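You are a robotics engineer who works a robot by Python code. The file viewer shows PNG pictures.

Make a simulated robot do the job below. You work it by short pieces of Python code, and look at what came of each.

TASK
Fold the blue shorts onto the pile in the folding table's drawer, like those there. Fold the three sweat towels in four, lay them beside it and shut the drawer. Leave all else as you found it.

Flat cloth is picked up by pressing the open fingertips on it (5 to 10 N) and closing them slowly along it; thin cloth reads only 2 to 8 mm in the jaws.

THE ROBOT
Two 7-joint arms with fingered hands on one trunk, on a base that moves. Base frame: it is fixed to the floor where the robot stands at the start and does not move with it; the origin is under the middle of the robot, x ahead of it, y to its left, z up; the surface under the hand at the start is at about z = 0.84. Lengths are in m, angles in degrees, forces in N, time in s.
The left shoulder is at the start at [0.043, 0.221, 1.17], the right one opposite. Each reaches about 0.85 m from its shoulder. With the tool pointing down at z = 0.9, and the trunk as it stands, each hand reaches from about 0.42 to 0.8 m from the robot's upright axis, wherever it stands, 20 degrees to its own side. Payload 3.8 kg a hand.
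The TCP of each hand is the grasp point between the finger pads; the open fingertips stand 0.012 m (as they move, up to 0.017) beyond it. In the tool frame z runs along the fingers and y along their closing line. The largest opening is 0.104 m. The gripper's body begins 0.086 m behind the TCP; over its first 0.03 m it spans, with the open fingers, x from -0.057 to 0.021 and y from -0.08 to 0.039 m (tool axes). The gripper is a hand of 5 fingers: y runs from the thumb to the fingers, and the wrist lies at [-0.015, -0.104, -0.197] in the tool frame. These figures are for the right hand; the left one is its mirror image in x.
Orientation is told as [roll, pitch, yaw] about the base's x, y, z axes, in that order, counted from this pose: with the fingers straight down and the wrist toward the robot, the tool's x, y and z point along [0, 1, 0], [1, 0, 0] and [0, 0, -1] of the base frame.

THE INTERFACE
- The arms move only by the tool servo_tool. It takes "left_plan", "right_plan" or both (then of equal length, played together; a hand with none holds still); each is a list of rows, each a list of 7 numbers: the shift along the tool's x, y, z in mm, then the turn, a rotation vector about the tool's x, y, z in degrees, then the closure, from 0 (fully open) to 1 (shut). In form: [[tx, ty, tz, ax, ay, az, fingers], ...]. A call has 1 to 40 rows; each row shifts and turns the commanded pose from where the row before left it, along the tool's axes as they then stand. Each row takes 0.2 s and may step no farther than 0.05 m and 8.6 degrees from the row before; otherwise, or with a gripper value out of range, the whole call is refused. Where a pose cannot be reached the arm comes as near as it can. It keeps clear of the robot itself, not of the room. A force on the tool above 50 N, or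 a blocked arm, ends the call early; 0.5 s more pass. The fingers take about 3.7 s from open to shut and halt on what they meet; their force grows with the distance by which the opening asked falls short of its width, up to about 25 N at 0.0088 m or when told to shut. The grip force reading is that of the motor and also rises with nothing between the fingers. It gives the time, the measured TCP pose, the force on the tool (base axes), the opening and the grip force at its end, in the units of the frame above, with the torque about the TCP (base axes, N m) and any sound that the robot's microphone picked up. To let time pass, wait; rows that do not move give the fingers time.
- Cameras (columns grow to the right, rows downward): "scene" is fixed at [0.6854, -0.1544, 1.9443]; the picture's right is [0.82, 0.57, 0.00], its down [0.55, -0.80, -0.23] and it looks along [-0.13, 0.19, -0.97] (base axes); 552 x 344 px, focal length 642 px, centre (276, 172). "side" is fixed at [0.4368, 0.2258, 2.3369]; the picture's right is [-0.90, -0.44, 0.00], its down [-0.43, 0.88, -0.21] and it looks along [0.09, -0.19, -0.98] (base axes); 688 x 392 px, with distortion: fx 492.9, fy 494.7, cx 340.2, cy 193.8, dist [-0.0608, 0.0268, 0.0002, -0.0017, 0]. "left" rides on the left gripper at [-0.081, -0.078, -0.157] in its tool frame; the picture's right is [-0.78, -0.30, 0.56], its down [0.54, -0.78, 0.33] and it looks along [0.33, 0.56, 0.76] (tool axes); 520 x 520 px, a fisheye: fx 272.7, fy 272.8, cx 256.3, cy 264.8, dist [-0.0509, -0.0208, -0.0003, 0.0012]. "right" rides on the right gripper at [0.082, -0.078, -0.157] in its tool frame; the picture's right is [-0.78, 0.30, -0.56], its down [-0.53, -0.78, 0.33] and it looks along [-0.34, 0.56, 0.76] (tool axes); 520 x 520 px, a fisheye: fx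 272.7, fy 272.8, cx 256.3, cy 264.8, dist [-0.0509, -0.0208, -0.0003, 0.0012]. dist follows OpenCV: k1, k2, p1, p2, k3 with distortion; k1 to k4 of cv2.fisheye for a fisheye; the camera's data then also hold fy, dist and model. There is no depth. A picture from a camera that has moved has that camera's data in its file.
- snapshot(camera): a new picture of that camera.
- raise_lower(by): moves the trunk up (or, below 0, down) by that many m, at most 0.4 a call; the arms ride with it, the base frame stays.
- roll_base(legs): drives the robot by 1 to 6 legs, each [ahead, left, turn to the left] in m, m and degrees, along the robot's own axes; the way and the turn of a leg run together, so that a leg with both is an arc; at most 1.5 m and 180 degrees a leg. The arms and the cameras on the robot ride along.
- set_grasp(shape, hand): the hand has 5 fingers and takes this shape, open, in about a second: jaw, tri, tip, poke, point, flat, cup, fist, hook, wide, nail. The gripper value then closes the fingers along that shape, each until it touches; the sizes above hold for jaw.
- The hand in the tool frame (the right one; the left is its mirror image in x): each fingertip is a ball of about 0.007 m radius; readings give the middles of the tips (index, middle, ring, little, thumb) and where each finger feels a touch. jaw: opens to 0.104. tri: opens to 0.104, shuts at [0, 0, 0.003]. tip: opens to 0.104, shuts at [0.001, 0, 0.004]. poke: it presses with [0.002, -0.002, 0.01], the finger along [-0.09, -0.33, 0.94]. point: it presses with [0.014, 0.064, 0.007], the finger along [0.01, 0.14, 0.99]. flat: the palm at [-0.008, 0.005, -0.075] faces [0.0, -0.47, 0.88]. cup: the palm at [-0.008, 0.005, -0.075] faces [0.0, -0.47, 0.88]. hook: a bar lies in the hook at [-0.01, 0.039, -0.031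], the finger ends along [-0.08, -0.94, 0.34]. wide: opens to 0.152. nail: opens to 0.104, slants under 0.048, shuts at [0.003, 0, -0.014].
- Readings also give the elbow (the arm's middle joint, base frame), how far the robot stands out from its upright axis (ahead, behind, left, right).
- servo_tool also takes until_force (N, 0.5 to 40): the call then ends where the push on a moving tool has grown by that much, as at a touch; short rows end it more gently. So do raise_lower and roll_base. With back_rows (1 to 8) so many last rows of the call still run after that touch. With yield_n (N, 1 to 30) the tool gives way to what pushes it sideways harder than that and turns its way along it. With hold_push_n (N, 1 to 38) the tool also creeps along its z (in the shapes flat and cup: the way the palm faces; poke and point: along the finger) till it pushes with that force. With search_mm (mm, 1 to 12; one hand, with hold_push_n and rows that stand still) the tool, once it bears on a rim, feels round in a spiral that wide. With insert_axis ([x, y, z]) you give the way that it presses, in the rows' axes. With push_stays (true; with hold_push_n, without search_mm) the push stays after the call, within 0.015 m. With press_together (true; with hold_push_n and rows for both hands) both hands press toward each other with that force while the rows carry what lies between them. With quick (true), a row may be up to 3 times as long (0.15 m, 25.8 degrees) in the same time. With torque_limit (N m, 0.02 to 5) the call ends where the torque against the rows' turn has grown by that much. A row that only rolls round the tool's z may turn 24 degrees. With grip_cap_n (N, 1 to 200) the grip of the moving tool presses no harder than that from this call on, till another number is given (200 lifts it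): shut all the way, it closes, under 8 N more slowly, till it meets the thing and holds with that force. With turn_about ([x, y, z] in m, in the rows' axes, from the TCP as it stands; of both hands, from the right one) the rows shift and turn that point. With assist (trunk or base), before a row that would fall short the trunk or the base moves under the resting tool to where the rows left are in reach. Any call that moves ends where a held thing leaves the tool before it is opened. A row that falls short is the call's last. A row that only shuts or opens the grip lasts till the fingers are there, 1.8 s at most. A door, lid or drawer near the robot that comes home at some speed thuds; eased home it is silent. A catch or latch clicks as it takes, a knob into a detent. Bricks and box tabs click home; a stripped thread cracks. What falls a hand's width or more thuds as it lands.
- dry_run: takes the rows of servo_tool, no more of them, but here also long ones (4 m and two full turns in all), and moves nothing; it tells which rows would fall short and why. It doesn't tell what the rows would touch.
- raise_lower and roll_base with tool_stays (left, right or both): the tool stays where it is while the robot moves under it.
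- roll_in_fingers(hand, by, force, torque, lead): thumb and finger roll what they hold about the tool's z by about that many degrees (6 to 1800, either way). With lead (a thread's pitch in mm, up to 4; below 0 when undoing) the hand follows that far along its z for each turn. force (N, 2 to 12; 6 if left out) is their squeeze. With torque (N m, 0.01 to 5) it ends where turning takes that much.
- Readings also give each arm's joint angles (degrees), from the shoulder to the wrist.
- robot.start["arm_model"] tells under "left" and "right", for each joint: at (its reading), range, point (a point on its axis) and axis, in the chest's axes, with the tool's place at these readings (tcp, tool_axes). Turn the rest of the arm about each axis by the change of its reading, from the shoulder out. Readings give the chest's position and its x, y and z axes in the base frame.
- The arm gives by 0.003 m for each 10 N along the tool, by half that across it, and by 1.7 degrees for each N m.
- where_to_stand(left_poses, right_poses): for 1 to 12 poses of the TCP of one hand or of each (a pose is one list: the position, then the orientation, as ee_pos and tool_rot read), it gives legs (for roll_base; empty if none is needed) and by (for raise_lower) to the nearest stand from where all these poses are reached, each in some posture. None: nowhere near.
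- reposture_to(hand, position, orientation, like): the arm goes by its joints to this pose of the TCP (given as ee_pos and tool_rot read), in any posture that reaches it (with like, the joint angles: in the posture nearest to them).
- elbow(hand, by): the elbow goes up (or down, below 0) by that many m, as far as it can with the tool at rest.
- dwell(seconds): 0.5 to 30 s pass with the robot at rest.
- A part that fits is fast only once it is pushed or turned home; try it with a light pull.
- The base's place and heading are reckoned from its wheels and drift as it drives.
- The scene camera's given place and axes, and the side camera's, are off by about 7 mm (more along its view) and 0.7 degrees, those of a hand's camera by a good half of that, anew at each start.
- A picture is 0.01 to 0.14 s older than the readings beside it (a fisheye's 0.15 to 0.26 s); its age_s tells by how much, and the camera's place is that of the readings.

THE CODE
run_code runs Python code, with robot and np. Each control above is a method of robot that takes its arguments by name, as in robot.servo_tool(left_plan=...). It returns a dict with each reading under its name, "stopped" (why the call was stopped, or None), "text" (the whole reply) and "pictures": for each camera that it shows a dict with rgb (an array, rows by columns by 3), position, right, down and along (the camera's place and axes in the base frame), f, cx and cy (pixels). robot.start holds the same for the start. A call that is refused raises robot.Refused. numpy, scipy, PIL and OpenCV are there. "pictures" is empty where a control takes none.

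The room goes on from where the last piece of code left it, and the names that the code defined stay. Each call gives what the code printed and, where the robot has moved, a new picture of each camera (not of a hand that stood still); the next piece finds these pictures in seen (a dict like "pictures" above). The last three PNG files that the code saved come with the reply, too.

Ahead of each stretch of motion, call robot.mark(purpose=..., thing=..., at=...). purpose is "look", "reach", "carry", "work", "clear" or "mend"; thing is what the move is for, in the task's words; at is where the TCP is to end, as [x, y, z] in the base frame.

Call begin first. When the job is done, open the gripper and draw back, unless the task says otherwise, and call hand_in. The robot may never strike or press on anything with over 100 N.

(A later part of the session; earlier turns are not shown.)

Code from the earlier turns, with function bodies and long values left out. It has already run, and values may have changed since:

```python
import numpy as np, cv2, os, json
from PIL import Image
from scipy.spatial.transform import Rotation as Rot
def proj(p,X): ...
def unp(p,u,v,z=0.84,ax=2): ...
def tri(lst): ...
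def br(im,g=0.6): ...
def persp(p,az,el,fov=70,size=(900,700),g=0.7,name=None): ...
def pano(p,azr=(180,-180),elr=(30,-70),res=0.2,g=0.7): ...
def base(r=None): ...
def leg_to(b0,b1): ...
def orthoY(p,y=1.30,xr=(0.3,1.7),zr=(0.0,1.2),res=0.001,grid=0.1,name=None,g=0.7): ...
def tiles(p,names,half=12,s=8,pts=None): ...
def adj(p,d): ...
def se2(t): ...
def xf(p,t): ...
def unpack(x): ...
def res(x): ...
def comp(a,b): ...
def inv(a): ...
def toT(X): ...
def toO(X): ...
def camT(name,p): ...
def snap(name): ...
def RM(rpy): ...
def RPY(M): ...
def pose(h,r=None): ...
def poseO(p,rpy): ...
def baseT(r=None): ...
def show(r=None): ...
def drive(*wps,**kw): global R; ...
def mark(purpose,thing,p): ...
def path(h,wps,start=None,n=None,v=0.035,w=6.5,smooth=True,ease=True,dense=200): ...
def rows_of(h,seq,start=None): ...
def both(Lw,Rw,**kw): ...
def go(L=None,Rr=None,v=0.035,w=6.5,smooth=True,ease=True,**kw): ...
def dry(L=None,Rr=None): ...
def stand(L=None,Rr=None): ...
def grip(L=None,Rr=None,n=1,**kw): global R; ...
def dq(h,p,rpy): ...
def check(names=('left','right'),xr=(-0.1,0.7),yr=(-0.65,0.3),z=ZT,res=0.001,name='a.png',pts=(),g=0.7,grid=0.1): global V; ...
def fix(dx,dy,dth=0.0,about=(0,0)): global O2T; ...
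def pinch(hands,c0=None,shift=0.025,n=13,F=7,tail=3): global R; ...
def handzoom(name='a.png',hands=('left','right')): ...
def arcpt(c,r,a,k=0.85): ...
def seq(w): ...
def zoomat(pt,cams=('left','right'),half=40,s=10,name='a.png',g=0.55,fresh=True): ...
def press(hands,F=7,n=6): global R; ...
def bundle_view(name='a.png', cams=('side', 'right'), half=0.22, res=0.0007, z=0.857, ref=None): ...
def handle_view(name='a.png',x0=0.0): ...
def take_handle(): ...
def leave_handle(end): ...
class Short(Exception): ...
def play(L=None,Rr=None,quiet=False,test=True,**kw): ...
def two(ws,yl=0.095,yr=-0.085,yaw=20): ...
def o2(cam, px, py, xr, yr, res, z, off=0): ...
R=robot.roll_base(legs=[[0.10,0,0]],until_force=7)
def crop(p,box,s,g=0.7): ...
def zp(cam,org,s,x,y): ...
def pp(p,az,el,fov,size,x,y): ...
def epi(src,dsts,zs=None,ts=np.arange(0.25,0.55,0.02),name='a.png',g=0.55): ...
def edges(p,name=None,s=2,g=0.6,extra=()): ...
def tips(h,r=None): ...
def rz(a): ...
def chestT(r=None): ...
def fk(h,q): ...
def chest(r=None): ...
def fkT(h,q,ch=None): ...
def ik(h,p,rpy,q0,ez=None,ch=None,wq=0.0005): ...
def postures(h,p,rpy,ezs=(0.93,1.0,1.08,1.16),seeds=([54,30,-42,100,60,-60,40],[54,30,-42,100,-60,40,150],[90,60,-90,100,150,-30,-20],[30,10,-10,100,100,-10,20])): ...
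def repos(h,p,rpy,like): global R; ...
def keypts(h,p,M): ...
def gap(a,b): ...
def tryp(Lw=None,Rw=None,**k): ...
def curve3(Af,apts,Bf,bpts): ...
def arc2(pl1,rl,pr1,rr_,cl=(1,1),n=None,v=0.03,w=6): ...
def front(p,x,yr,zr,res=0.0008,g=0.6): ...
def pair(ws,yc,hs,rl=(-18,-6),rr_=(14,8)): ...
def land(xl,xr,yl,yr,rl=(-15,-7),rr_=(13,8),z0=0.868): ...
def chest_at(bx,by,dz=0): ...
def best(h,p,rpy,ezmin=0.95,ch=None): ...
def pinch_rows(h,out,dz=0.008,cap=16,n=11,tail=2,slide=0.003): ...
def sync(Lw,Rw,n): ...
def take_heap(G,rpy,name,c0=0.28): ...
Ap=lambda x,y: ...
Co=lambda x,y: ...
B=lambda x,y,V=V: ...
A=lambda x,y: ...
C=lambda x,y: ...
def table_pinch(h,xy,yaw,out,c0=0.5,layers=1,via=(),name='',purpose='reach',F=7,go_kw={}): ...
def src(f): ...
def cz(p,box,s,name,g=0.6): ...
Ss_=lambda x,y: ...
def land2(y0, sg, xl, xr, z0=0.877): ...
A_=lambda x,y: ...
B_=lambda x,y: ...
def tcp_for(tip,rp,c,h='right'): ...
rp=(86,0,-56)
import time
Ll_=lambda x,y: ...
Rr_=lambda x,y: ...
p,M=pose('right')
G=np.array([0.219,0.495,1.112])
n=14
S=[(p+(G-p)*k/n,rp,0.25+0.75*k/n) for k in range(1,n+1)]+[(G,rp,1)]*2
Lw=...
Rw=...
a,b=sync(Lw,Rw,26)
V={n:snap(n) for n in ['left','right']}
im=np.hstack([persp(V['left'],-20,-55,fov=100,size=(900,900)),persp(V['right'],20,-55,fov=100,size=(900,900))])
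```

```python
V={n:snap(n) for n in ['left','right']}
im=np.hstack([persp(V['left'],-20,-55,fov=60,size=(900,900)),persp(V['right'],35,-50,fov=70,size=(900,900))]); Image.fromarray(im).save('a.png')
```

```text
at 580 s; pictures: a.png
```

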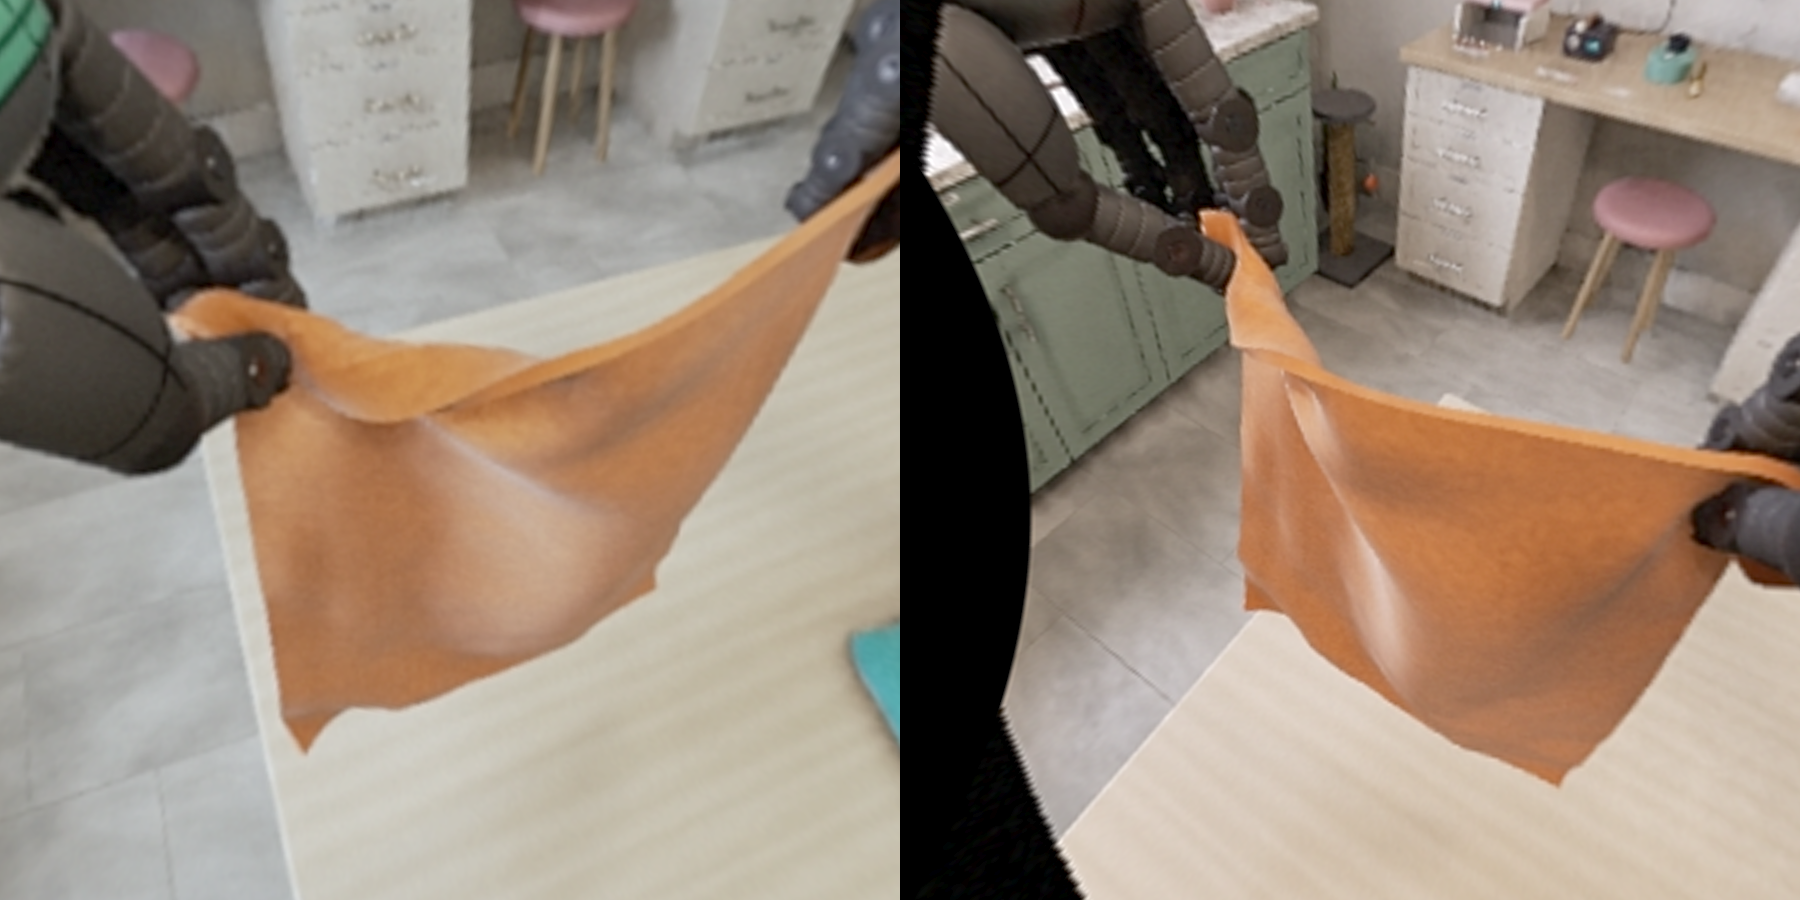

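```python
Ll_=lambda x,y: pp(V['left'],-20,-55,60,(900,900),x,y); Rr_=lambda x,y: pp(V['right'],35,-50,70,(900,900),x-900,y)
print('BL',tri([Ll_(306,755),Rr_(1245,612)])); print('BR',tri([Ll_(656,590),Rr_(1560,787)]))
print('top'); curve3(Ll_,[(440,406),(500,385),(560,362),(640,335),(720,295),(800,235),(870,180)],Rr_,[(1235,345),(1290,360),(1350,385),(1420,408),(1550,435),(1700,458),(1790,470)])
print('redge'); curve3(Ll_,[(825,285),(780,375),(730,450),(680,525)],Rr_,[(1730,560),(1700,610),(1660,670),(1610,735),(1565,772)])
print('ledge'); curve3(Rr_,[(1243,370),(1242,450),(1240,550)],Ll_,[(235,410),(245,490),(265,590),(282,720)])
```

```text
BL (array([0.24006743, 0.53490173, 0.95898598]), [0.41544982108401646, 0.3902410179811816])
BR (array([0.27228268, 0.30034823, 0.92852694]), [0.1464107984198128, 0.15657780221727272])
top
(440, 406) [1246.  348.] [0.216 0.465 1.258] [0.1 0.1]
(500, 385) [1263.  353.] [0.211 0.453 1.266] [0.1 0. ]
(560, 362) [1290.  360.] [0.209 0.441 1.271] [0. 0.]
(640, 335) [1343.  382.] [0.208 0.423 1.273] [0. 0.]
(720, 295) [1433.  411.] [0.214 0.4   1.272] [0. 0.]
(800, 235) [1569.  438.] [0.227 0.369 1.27 ] [0. 0.]
(870, 180) [1702.  458.] [0.238 0.341 1.27 ] [0. 0.]
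redge
(825, 285) [1718.  580.] [0.253 0.317 1.214] [0. 0.]
(780, 375) [1673.  650.] [0.256 0.312 1.163] [0. 0.]
(730, 450) [1637.  700.] [0.266 0.306 1.097] [0.1 0.1]
(680, 525) [1597.  746.] [0.277 0.301 1.005] [0. 0.]
ledge
(1243, 370) [244. 484.] [0.258 0.514 1.191] [0. 0.]
(1242, 450) [263. 581.] [0.254 0.52  1.136] [0. 0.]
(1240, 550) [279. 700.] [0.248 0.534 1.033] [0.1 0.1]
at 580 s; pictures: none, as the robot has not moved
```

```python
mark('carry','orange sweat towel',(0.06,0.314,1.23))
go([((0.19,0.514,1.232),(-26,-20,-5),1)],[((0.19,0.314,1.236),(12,-20,6),1)],v=0.014,w=4,quiet=True)
drive((-0.49,0.405,0)); time.sleep(1.5)
V={n:snap(n) for n in ['left','right','side']}
im=np.hstack([persp(V['left'],-20,-60,fov=90,size=(900,900)),persp(V['right'],20,-60,fov=90,size=(900,900))]); Image.fromarray(im).save('a.png')
Image.fromarray(np.hstack([edges(V['left'],s=1.7),edges(V['right'],s=1.7)])).save('b.png')
```

```text
L [0.0752, 0.5165, 1.2309] [-26.2, -20.0, -4.8] F [-0.1, -0.4, -0.5] w 0.0004 g 24.8 q [124, 58, -90, 107, 83, -51, 58] el [-0.29, 0.86, 1.25]
R [0.0741, 0.3162, 1.2351] [12.2, -20.0, 6.0] F [-0.5, 0.1, 0.4] w 0.0 g 25.1 q [91, 38, -46, 106, 56, -86, 50] el [-0.2, 0.02, 1.16]
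t 583.7 base [-0.486, 0.405, 0.05] chest [-0.484, 0.406, 1.172] trunk [-0.244, 0.212] STOP None
at 586 s; pictures: scene, right, left, side, a.png, b.png
```

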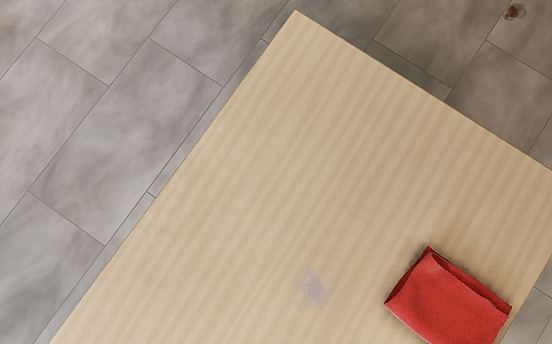

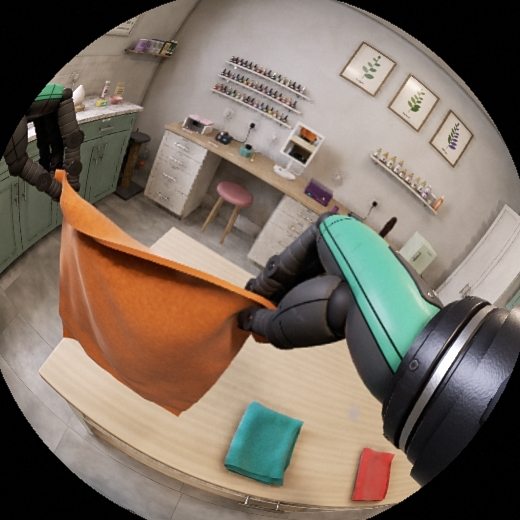

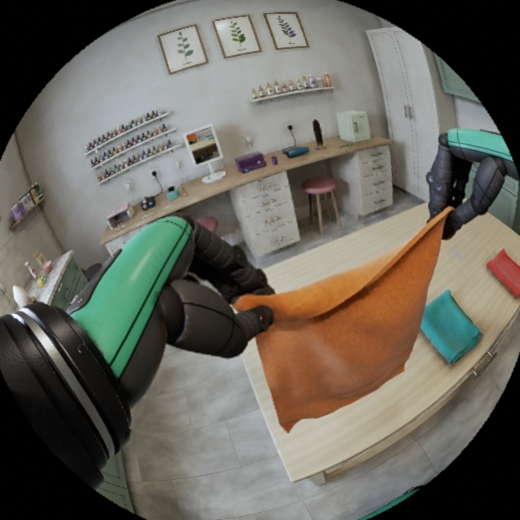

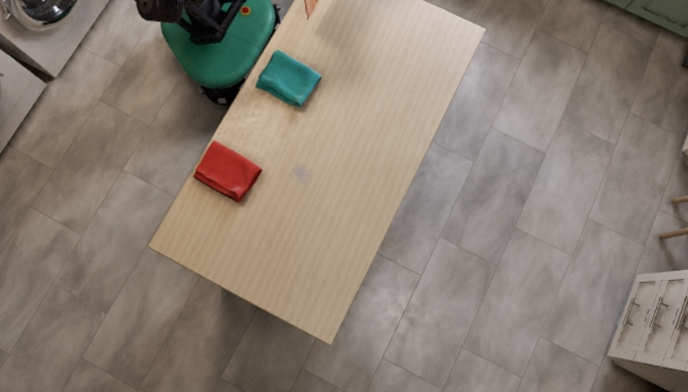

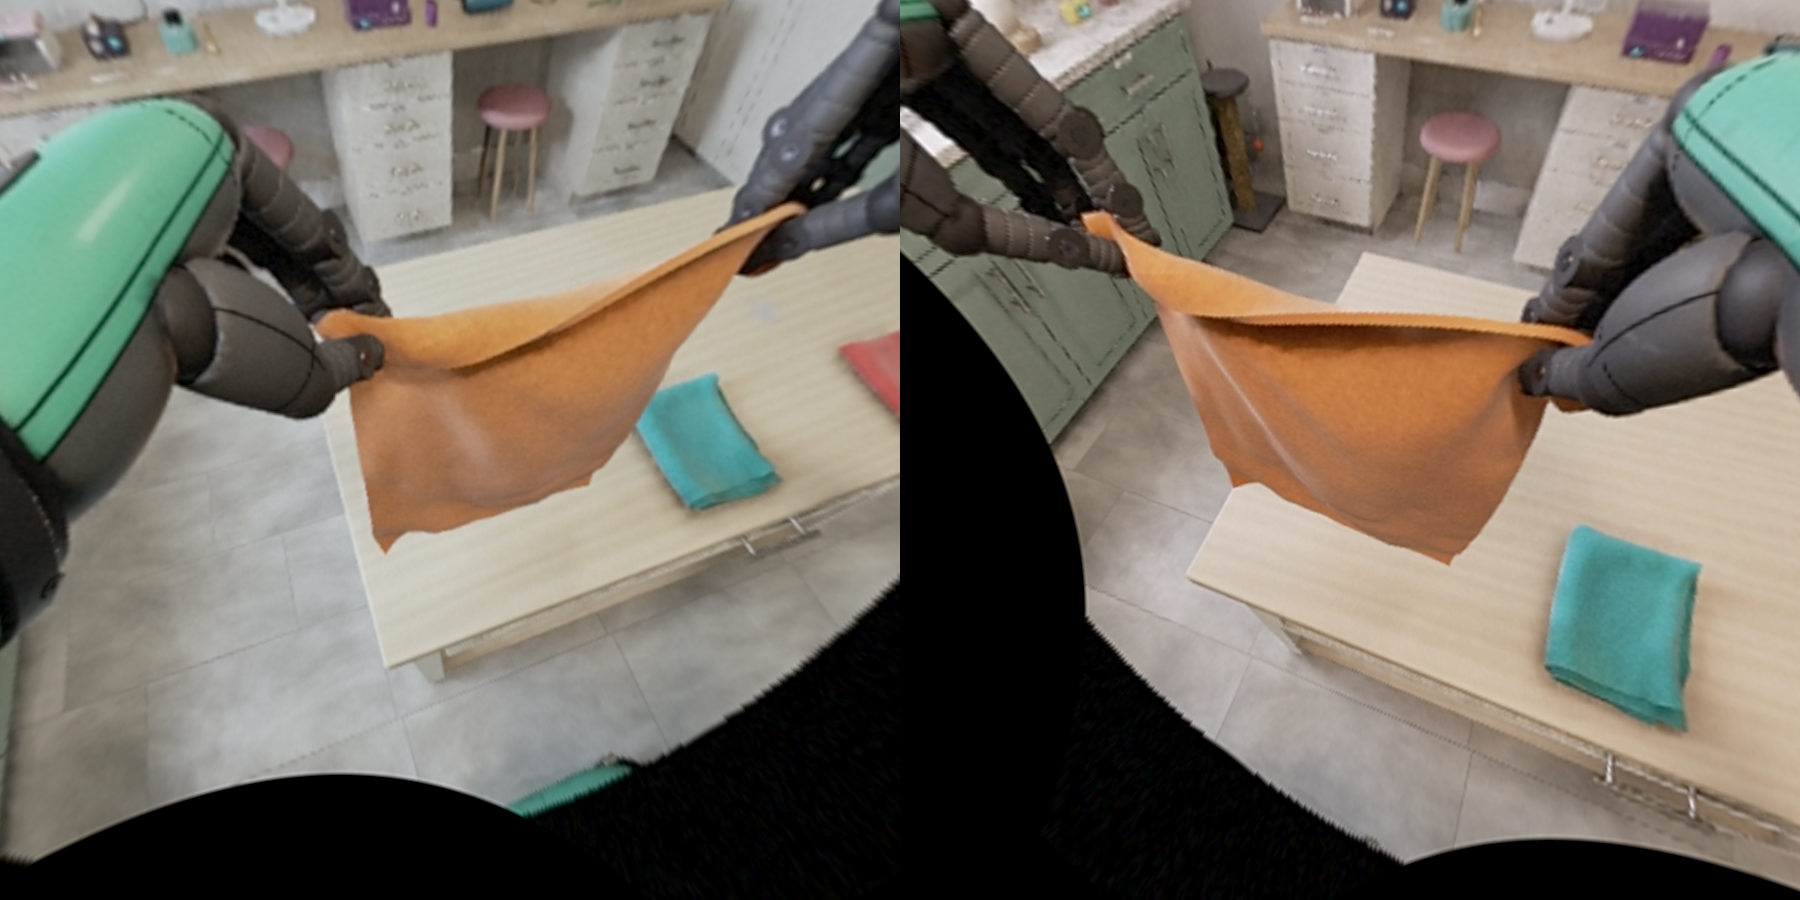

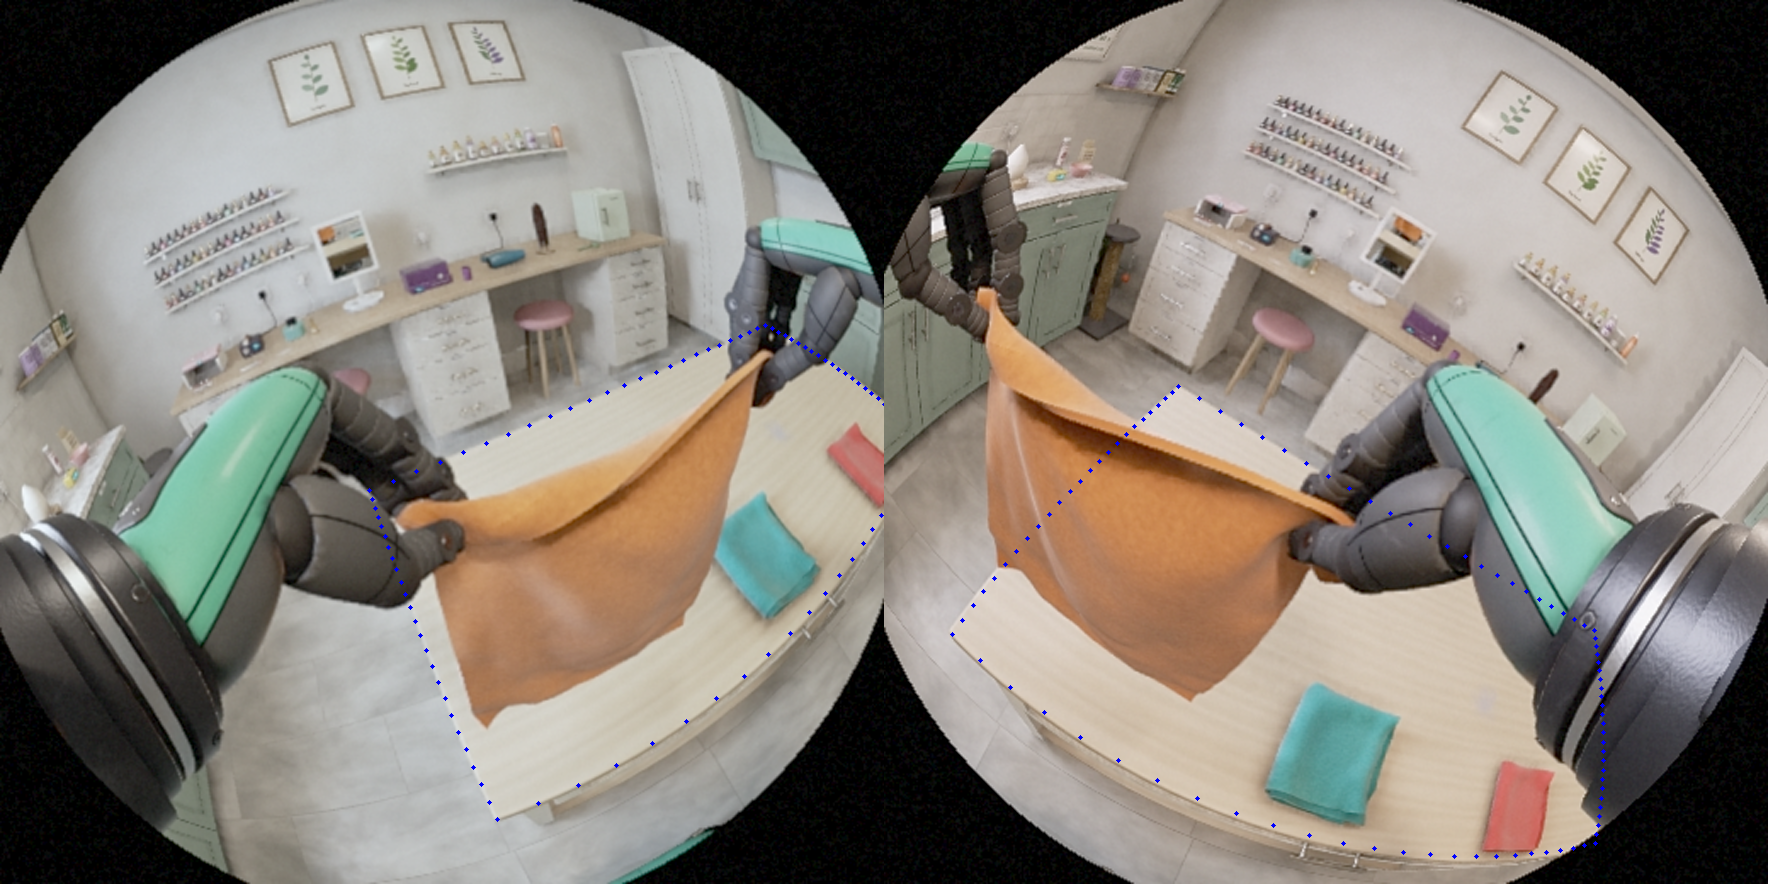

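```python
Ll_=lambda x,y: pp(V['left'],-20,-60,90,(900,900),x,y); Rr_=lambda x,y: pp(V['right'],20,-60,90,(900,900),x-900,y)
print('BL',tri([Ll_(386,553),Rr_(1233,488)])); print('BR',tri([Ll_(590,486),Rr_(1450,564)]))
zoomat(pose('left')[0]+[0,-0.02,-0.005],cams=(V['left'],V['right']),half=45,s=10,name='a.png',g=0.6)
zN=np.array([0.47,-0.88,0]); yN=np.array([0,0,-1.]); N=np.stack([np.cross(yN,zN),yN,zN],1); N=Rot.from_matrix(N).as_matrix()
def Mh(az,dn,sup):
    az,dn,sup=np.radians([az,dn,sup]); z=np.array([np.cos(az)*np.cos(dn),np.sin(az)*np.cos(dn),-np.sin(dn)]); y0=np.array([-np.sin(az),np.cos(az),0]); d=np.cross(z,y0); d*=-np.sign(d[2])
    y=y0*np.cos(sup)+d*np.sin(sup); return np.stack([np.cross(y,z),y,z],1)
ang=lambda A,B: np.degrees(Rot.from_matrix(A.T@B).magnitude())
print('now',ang(pose('left')[1],N))
P=np.array([0.045,0.515,0.89])
for az in (-40,-60):
  for dn in (30,45):
    for sup in (20,40,60):
        M=Mh(az,dn,sup); r=np.round(RPY(M)); low=min((P+M@np.array(k))[2] for k in [(0.058,0.02,-0.03),(0.05,0.06,-0.06),(0.058,0,-0.1),(0.01,0.055,-0.04),(0.027,0.02,0.007)])
        print(az,dn,sup,r,'res',round(ang(M,N)),'from now',round(ang(M,pose('left')[1])),'low',round(low,3),best('left',P,r), dq('left',P,r)[:60])
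```

```text
BL (array([0.08706845, 0.53656174, 0.93501409]), [0.6413704033604456, 0.5982881148449606])
BR (array([0.09402752, 0.29690438, 0.90704616]), [0.3150411943119737, 0.3420299603461404])
now 135.16553354015554
-40 30 20 [-58.  17.  60.] res 73 from now 79 low 0.852 (9, [50, 50, -69, 122, 4, -75, 163], [-0.29, 0.83, 1.02]) every row is in reach
-40 30 40 [-53.  34.  73.] res 57 from now 98 low 0.853 (0, [53, 48, -66, 121, 22, -79, 172], [-0.28, 0.83, 1.03]) every row is in reach
-40 30 60 [-41.  49.  91.] res 44 from now 116 low 0.853 (0, [41, 40, -46, 118, 31, -85, 172], [-0.3, 0.8, 0.98]) every row is in reach
-40 45 20 [-43.  14.  64.] res 77 from now 77 low 0.862 (23, [54, 44, -66, 119, 16, -88, 149], [-0.27, 0.81, 1.02]) every row is in reach
-40 45 40 [-37.  27.  81.] res 63 from now 96 low 0.861 (11, [56, 39, -62, 114, 29, -95, 161], [-0.25, 0.79, 1.02]) every row is in reach
-40 45 60 [-27.  38. 101.] res 53 from now 116 low 0.863 (0, [56, 36, -57, 109, 40, -99, 172], [-0.24, 0.78, 1.02]) every row is in reach
-60 30 20 [-58.  17.  40.] res 75 from now 65 low 0.852 (23, [38, 56, -54, 121, 16, -51, 138], [-0.33, 0.86, 1.02]) every row is in reach
-60 30 40 [-53.  34.  53.] res 57 from now 83 low 0.853 (24, [43, 53, -53, 119, 32, -62, 145], [-0.32, 0.85, 1.02]) every row is in reach
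-60 30 60 [-41.  49.  71.] res 42 from now 102 low 0.853 (19, [46, 50, -51, 115, 47, -71, 153], [-0.3, 0.83, 1.02]) every row is in reach
-60 45 20 [-43.  14.  44.] res 81 from now 61 low 0.862 (24, [76, 56, -88, 120, 29, -62, 142], [-0.27, 0.85, 1.1]) every row is in reach
-60 45 40 [-37.  27.  61.] res 66 from now 80 low 0.861 (28, [51, 45, -56, 115, 35, -82, 138], [-0.28, 0.82, 1.02]) every row is in reach
-60 45 60 [-27.  38.  81.] res 53 from now 100 low 0.863 (21, [54, 41, -54, 110, 45, -91, 150], [-0.26, 0.8, 1.02]) every row is in reach
at 589 s; pictures: scene, side, a.png
```

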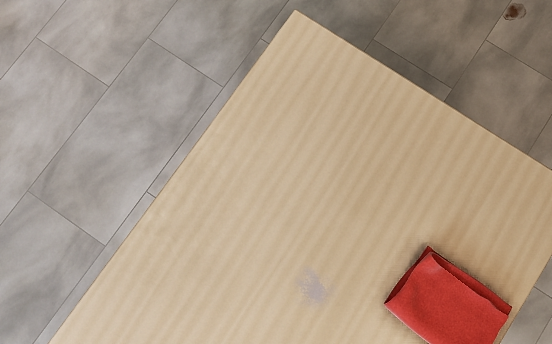

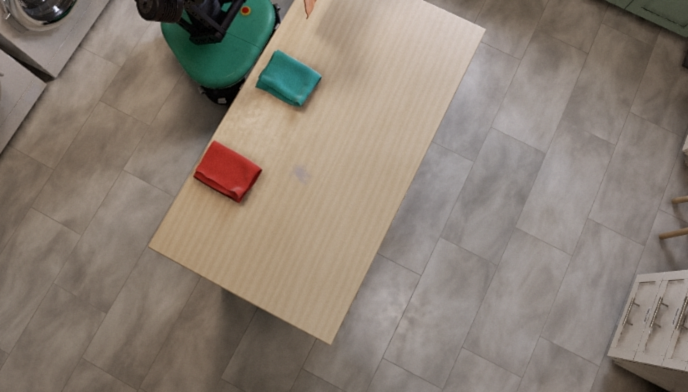

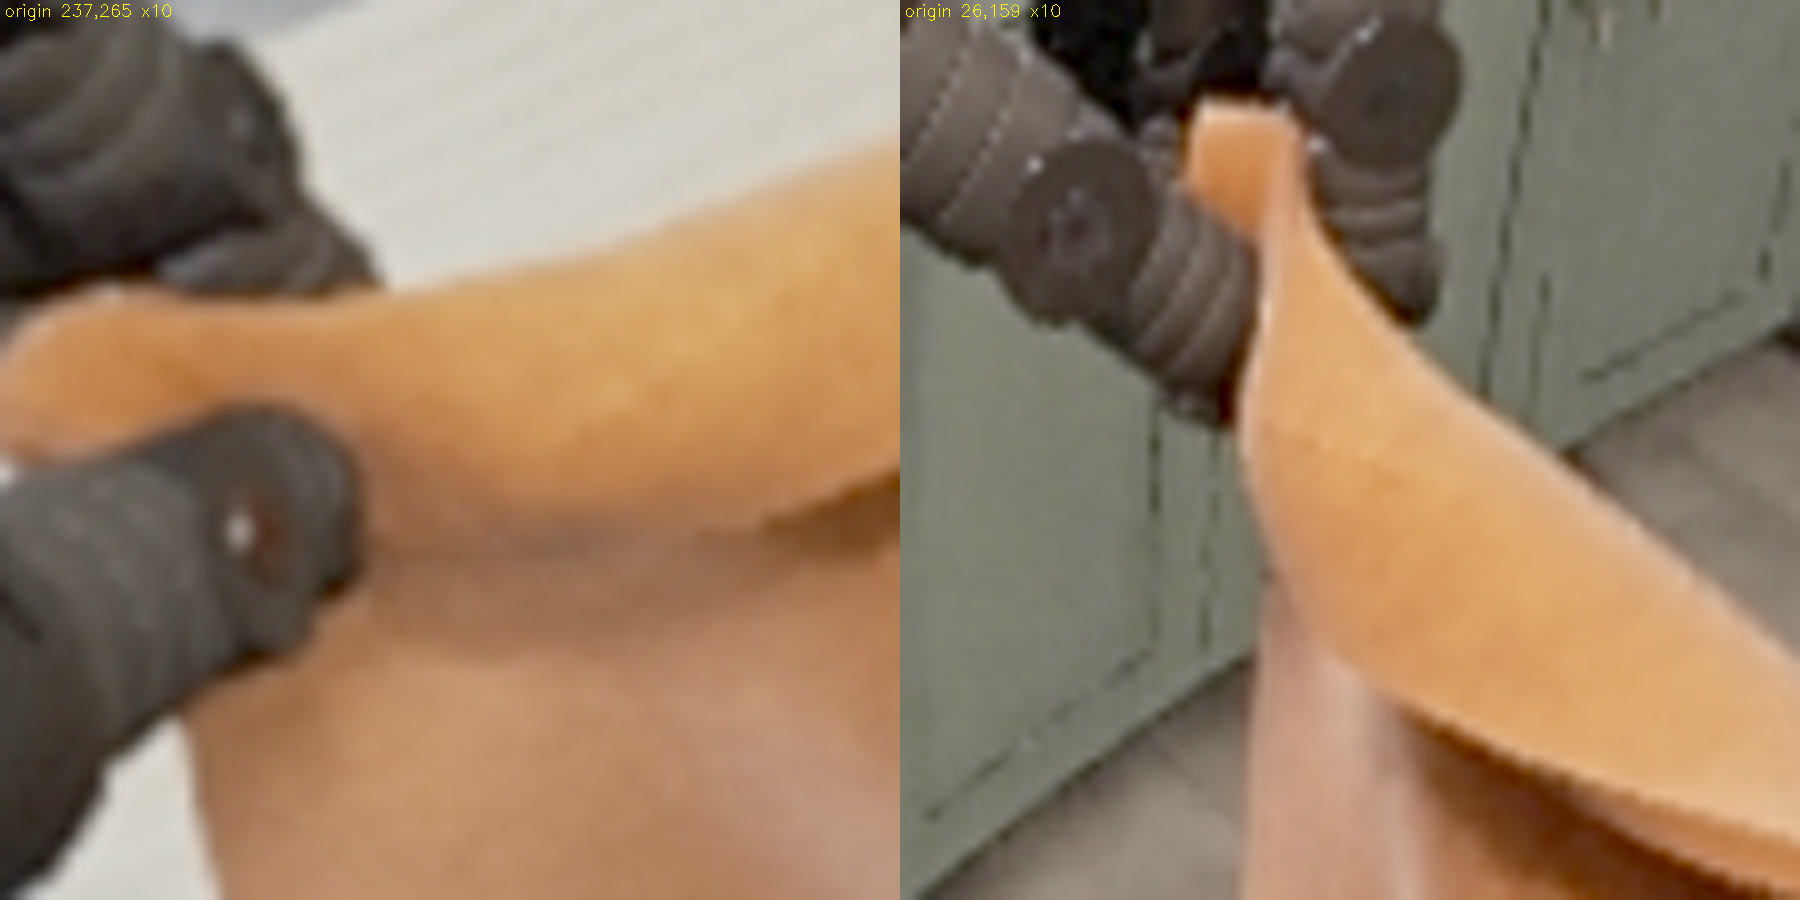

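```python
ws=[(-0.008,1.20),(0.012,1.174),(0.056,1.144),(0.115,1.104),(0.173,1.06),(0.218,1.02),(0.25,0.988)]
Lr=[(-30,-17,2),(-33,-14,8),(-36,-11,14),(-39,-9,19),(-41,-7,23),(-43,-6,26),(-44,-6,27)]
Lw=[((x-0.012*i/6,0.514,z-0.013*(1-i/9)),Lr[i],1) for i,(x,z) in enumerate(ws)]
Rw=[((x,0.315,z),(12,-20-i*0.7,6),1) for i,(x,z) in enumerate(ws)]
a,b=sync(Lw,Rw,24); print(gap(a,b))
t=robot.dry_run(left_plan=rows_of('left',a),right_plan=rows_of('right',b))['text']; print(t[:400])
if 'short' not in t:
    mark('work','orange sweat towel',Rw[-1][0]); play(a,b)
    check(('left','right','side'),xr=(-0.1,0.4),yr=(0.18,0.65),z=0.845,res=0.0008,grid=0.05)
```

```text
([0.17, 0.17, 0.17, 0.17, 0.17, 0.17, 0.17, 0.17, 0.17, 0.17, 0.17, 0.17, 0.17, 0.17, 0.17, 0.17, 0.17, 0.17, 0.17, 0.17, 0.17, 0.17, 0.17, 0.17], [0.2, 0.2, 0.2, 0.2, 0.2, 0.2, 0.2, 0.2, 0.2, 0.2, 0.2, 0.2, 0.2, 0.2, 0.2, 0.2, 0.2, 0.2, 0.2, 0.2, 0.2, 0.2, 0.2, 0.2])
every row is in reach
left fingertips at the last pose, as now bent (base frame): [[0.731, -0.729, 0.988], [0.739, -0.742, 0.975], [0.749, -0.752, 0.965], [0.755, -0.771, 0.965], [0.747, -0.731, 0.984]]
right fingertips at the last pose, as now bent (base frame): [[0.736, -0.543, 0.987], [0.735, -0.525, 0.984], [0.737, -0.508, 0.982], [0.738, -0.491, 0.992], [0.746, -0.535, 0.982]]
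L [0.2375, 0.514, 0.9848] [-44.0, -6.1, 26.9] F [0.1, -0.1, -0.3] w 0.0004 g 24.8 q [96, 38, -99, 79, 44, -34, 111] el [-0.2, 0.78, 1.16]
R [0.2502, 0.3153, 0.9885] [12.1, -24.2, 5.7] F [-1.2, 0.1, 0.1] w 0.0 g 24.7 q [71, 27, -57, 73, 37, -44, 41] el [-0.19, 0.07, 1.07]
t 594.7 base [-0.486, 0.404, 0.05] chest [-0.485, 0.405, 1.172] trunk [-0.244, 0.212] STOP None
  >> left joints allow a turn about the tool's z of: [90.0, -80.0] | right joints allow a turn about the tool's z of: [90.0, -20.0]
at 595 s; pictures: scene, right, left, side, a.png
```

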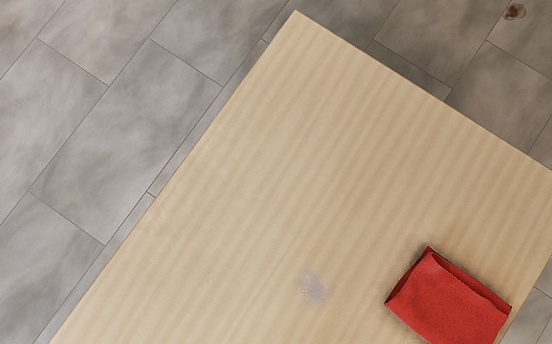

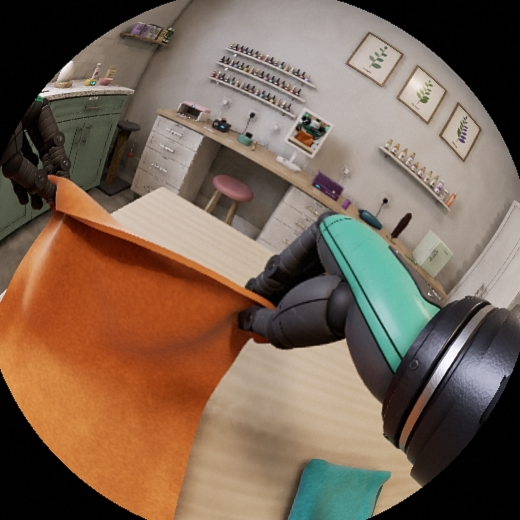

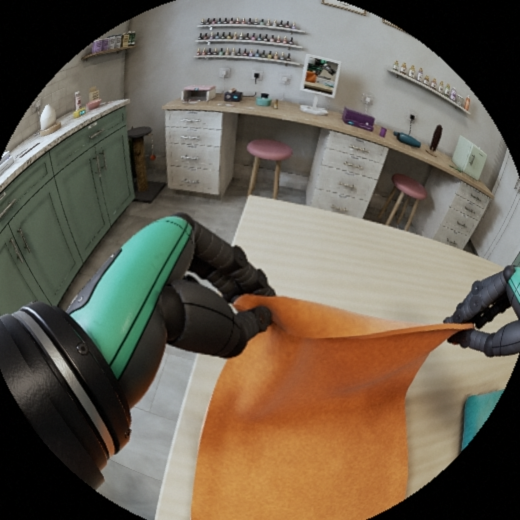

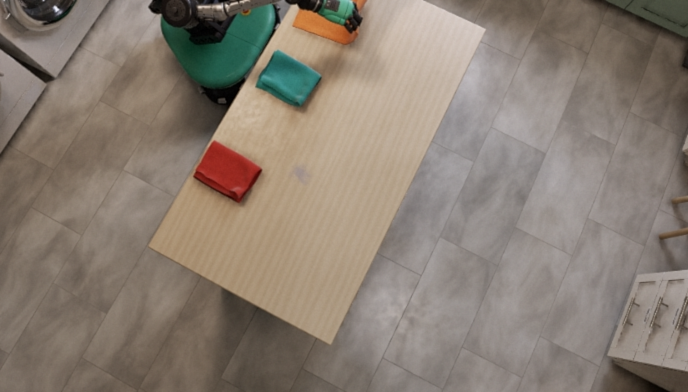

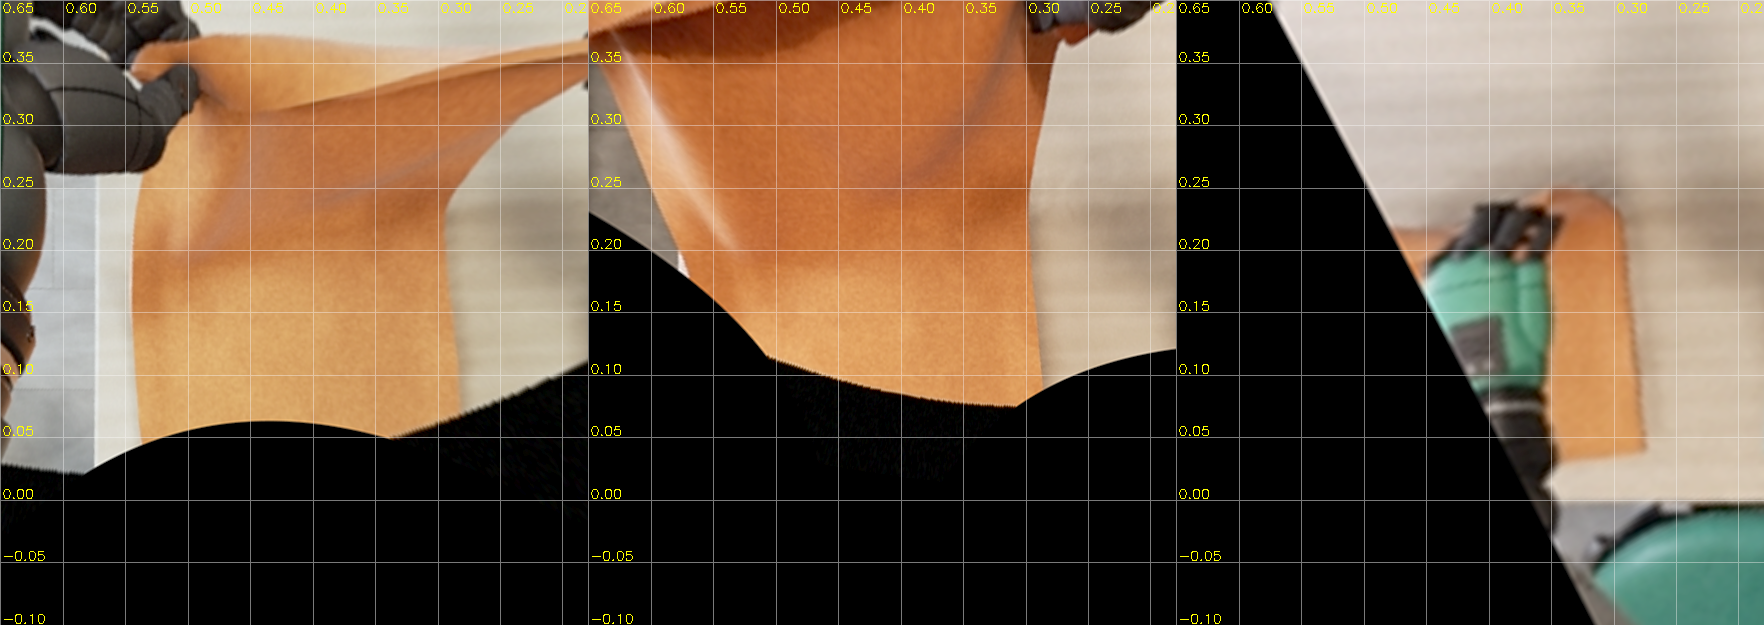

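```python
Lw=[((0.215,0.516,0.982),Mh(-58,44,10),1),((0.155,0.515,0.974),Mh(-59,43,25),1),((0.093,0.513,0.94),Mh(-60,42,40),1),((0.055,0.511,0.897),Mh(-60,42,50),1)]
Lw=[(p,RPY(M),c) for p,M,c in Lw]
Rw=[((0.23,0.317,0.98),(13,-25,7),1),((0.175,0.315,0.972),(13,-28,8),1),((0.115,0.311,0.937),(13,-32,9),1),((0.078,0.308,0.888),(13,-36,10),1)]
a,b=sync(Lw,Rw,17); print(gap(a,b))
mark('work','orange sweat towel',Rw[-1][0]); play(a,b)
check(('left','right'),xr=(-0.05,0.3),yr=(0.22,0.62),z=0.848,res=0.00045,grid=0.05)
handzoom('b.png')
```

```text
([0.17, 0.18, 0.18, 0.19, 0.2, 0.2, 0.2, 0.2, 0.2, 0.2, 0.2, 0.2, 0.2, 0.2, 0.2, 0.2, 0.2], [0.2, 0.2, 0.2, 0.2, 0.2, 0.2, 0.2, 0.2, 0.2, 0.2, 0.2, 0.2, 0.2, 0.2, 0.2, 0.2, 0.2])
L [0.0542, 0.5109, 0.898] [-35.6, 34.7, 68.2] F [0.1, -2.2, -0.6] w 0.0004 g 24.7 q [91, 50, -97, 112, 56, -66, 160] el [-0.24, 0.83, 1.14]
R [0.0773, 0.3082, 0.8878] [12.8, -36.1, 10.2] F [-1.2, 2.3, 1.0] w 0.0 g 24.9 q [31, 48, -47, 114, -5, -34, 69] el [-0.34, -0.02, 0.98]
t 598.6 base [-0.486, 0.405, 0.05] chest [-0.485, 0.406, 1.171] trunk [-0.244, 0.212] STOP None
  >> left joints allow a turn about the tool's z of: [100.0, -40.0] | right joints allow a turn about the tool's z of: [140.0, -310.0]
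at 599 s; pictures: scene, right, left, side, a.png, b.png
```

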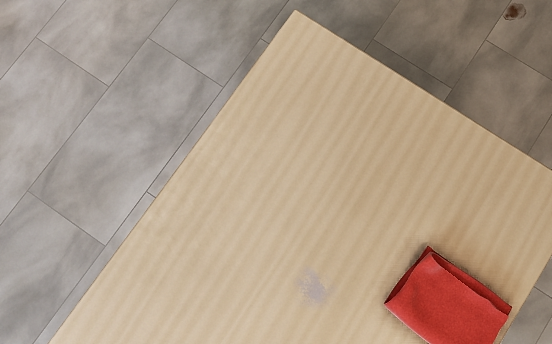

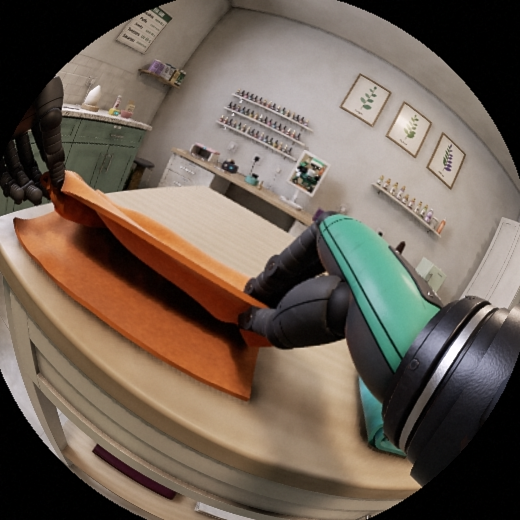

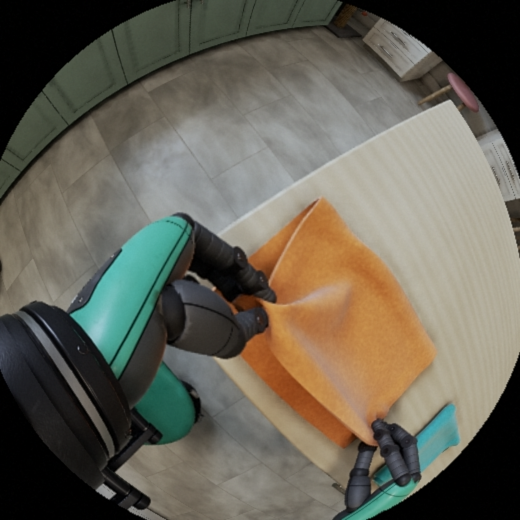

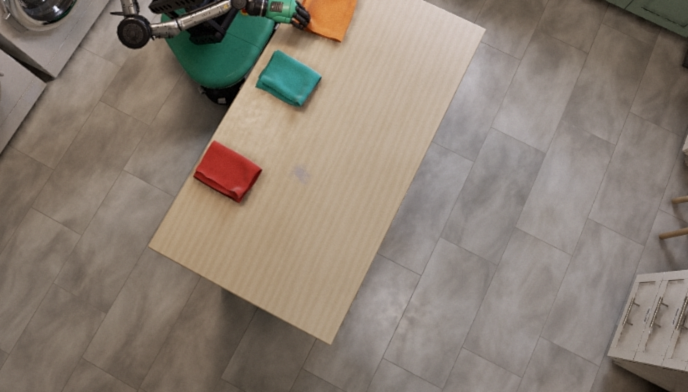

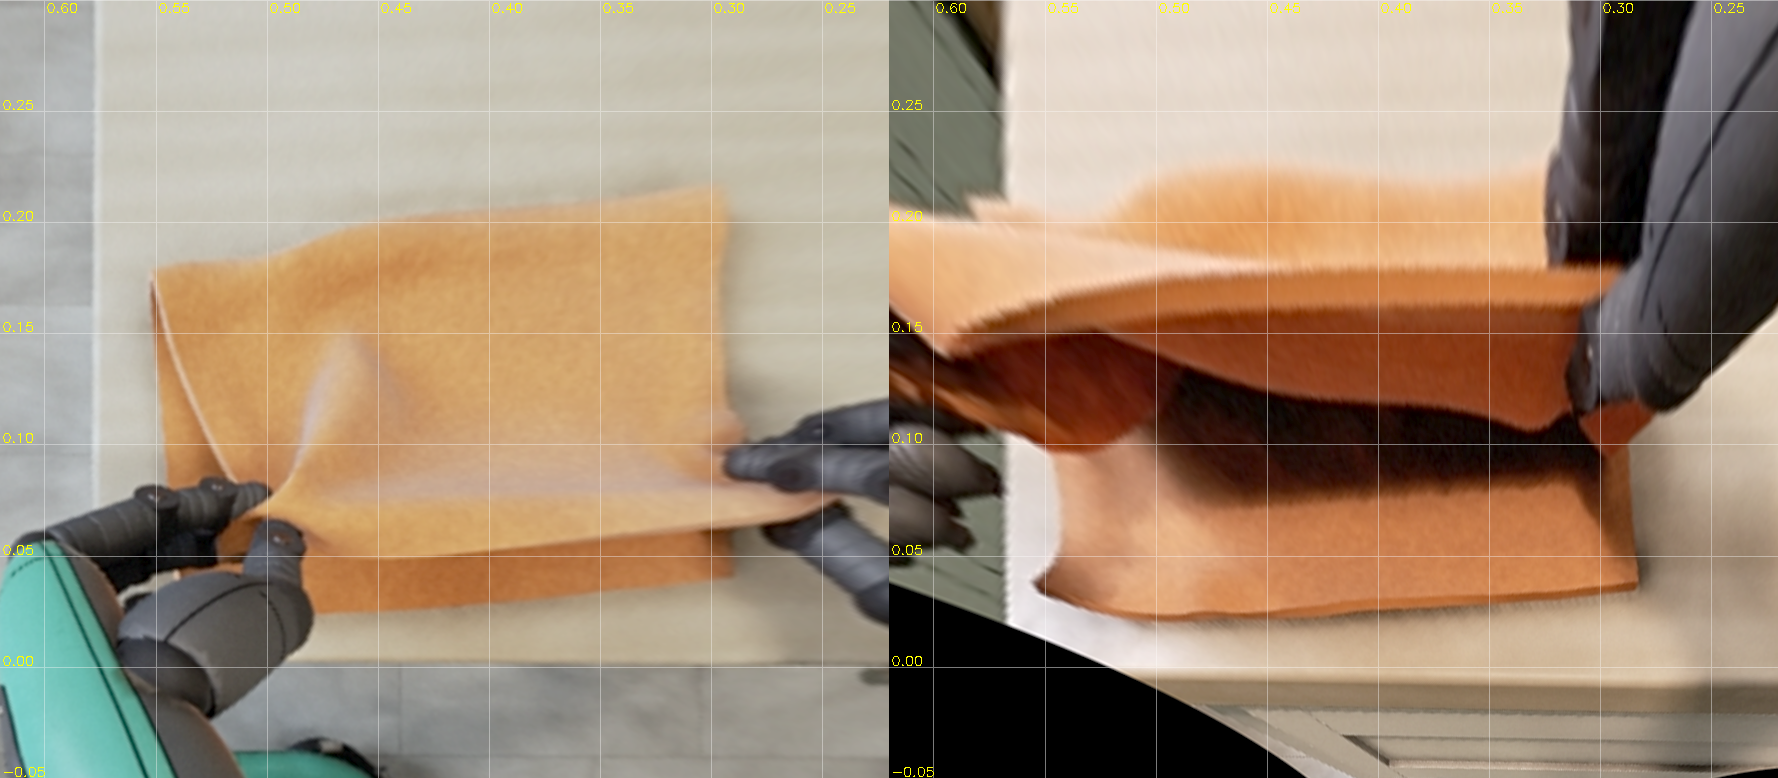

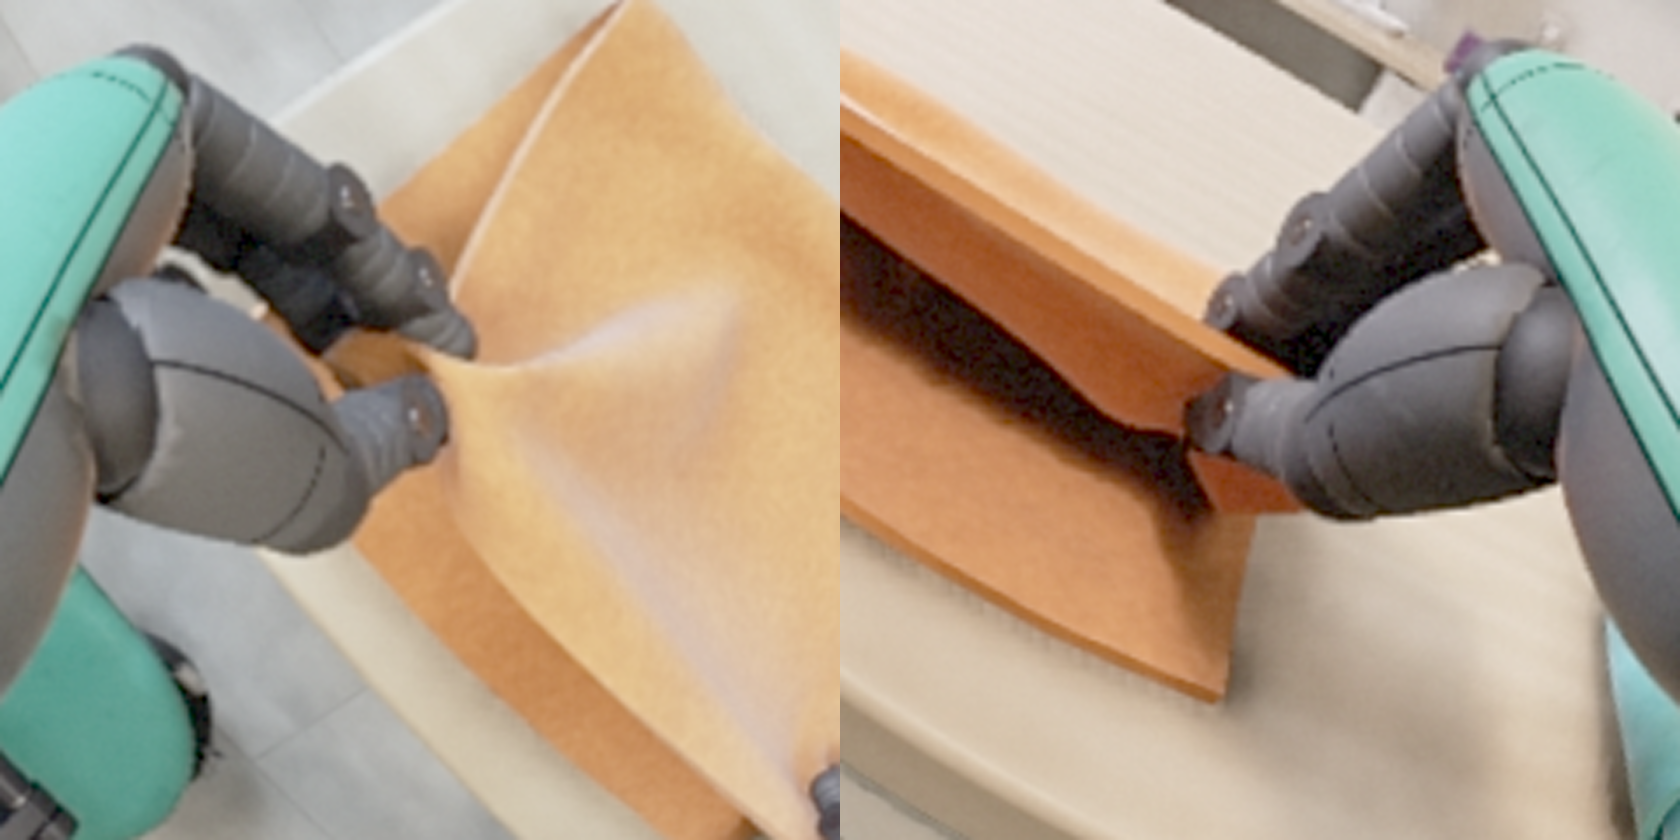

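```python
V={n:snap(n) for n in ['left','right']}
im=np.hstack([persp(V['right'],55,-17,fov=38,size=(1000,800),g=0.5),persp(V['left'],5,-75,fov=45,size=(800,800),g=0.7)]); Image.fromarray(im).save('a.png'); print(V['left']['position'],V['right']['position'],tips('left').round(3))
```

```text
[0.04511536 0.55295854 1.08803497] [-0.09266379  0.32404354  0.98072685] [[0.065 0.514 0.894]
 [0.048 0.516 0.884]
 [0.031 0.511 0.884]
 [0.013 0.52  0.885]
 [0.051 0.507 0.899]]
at 599 s; pictures: a.png
```

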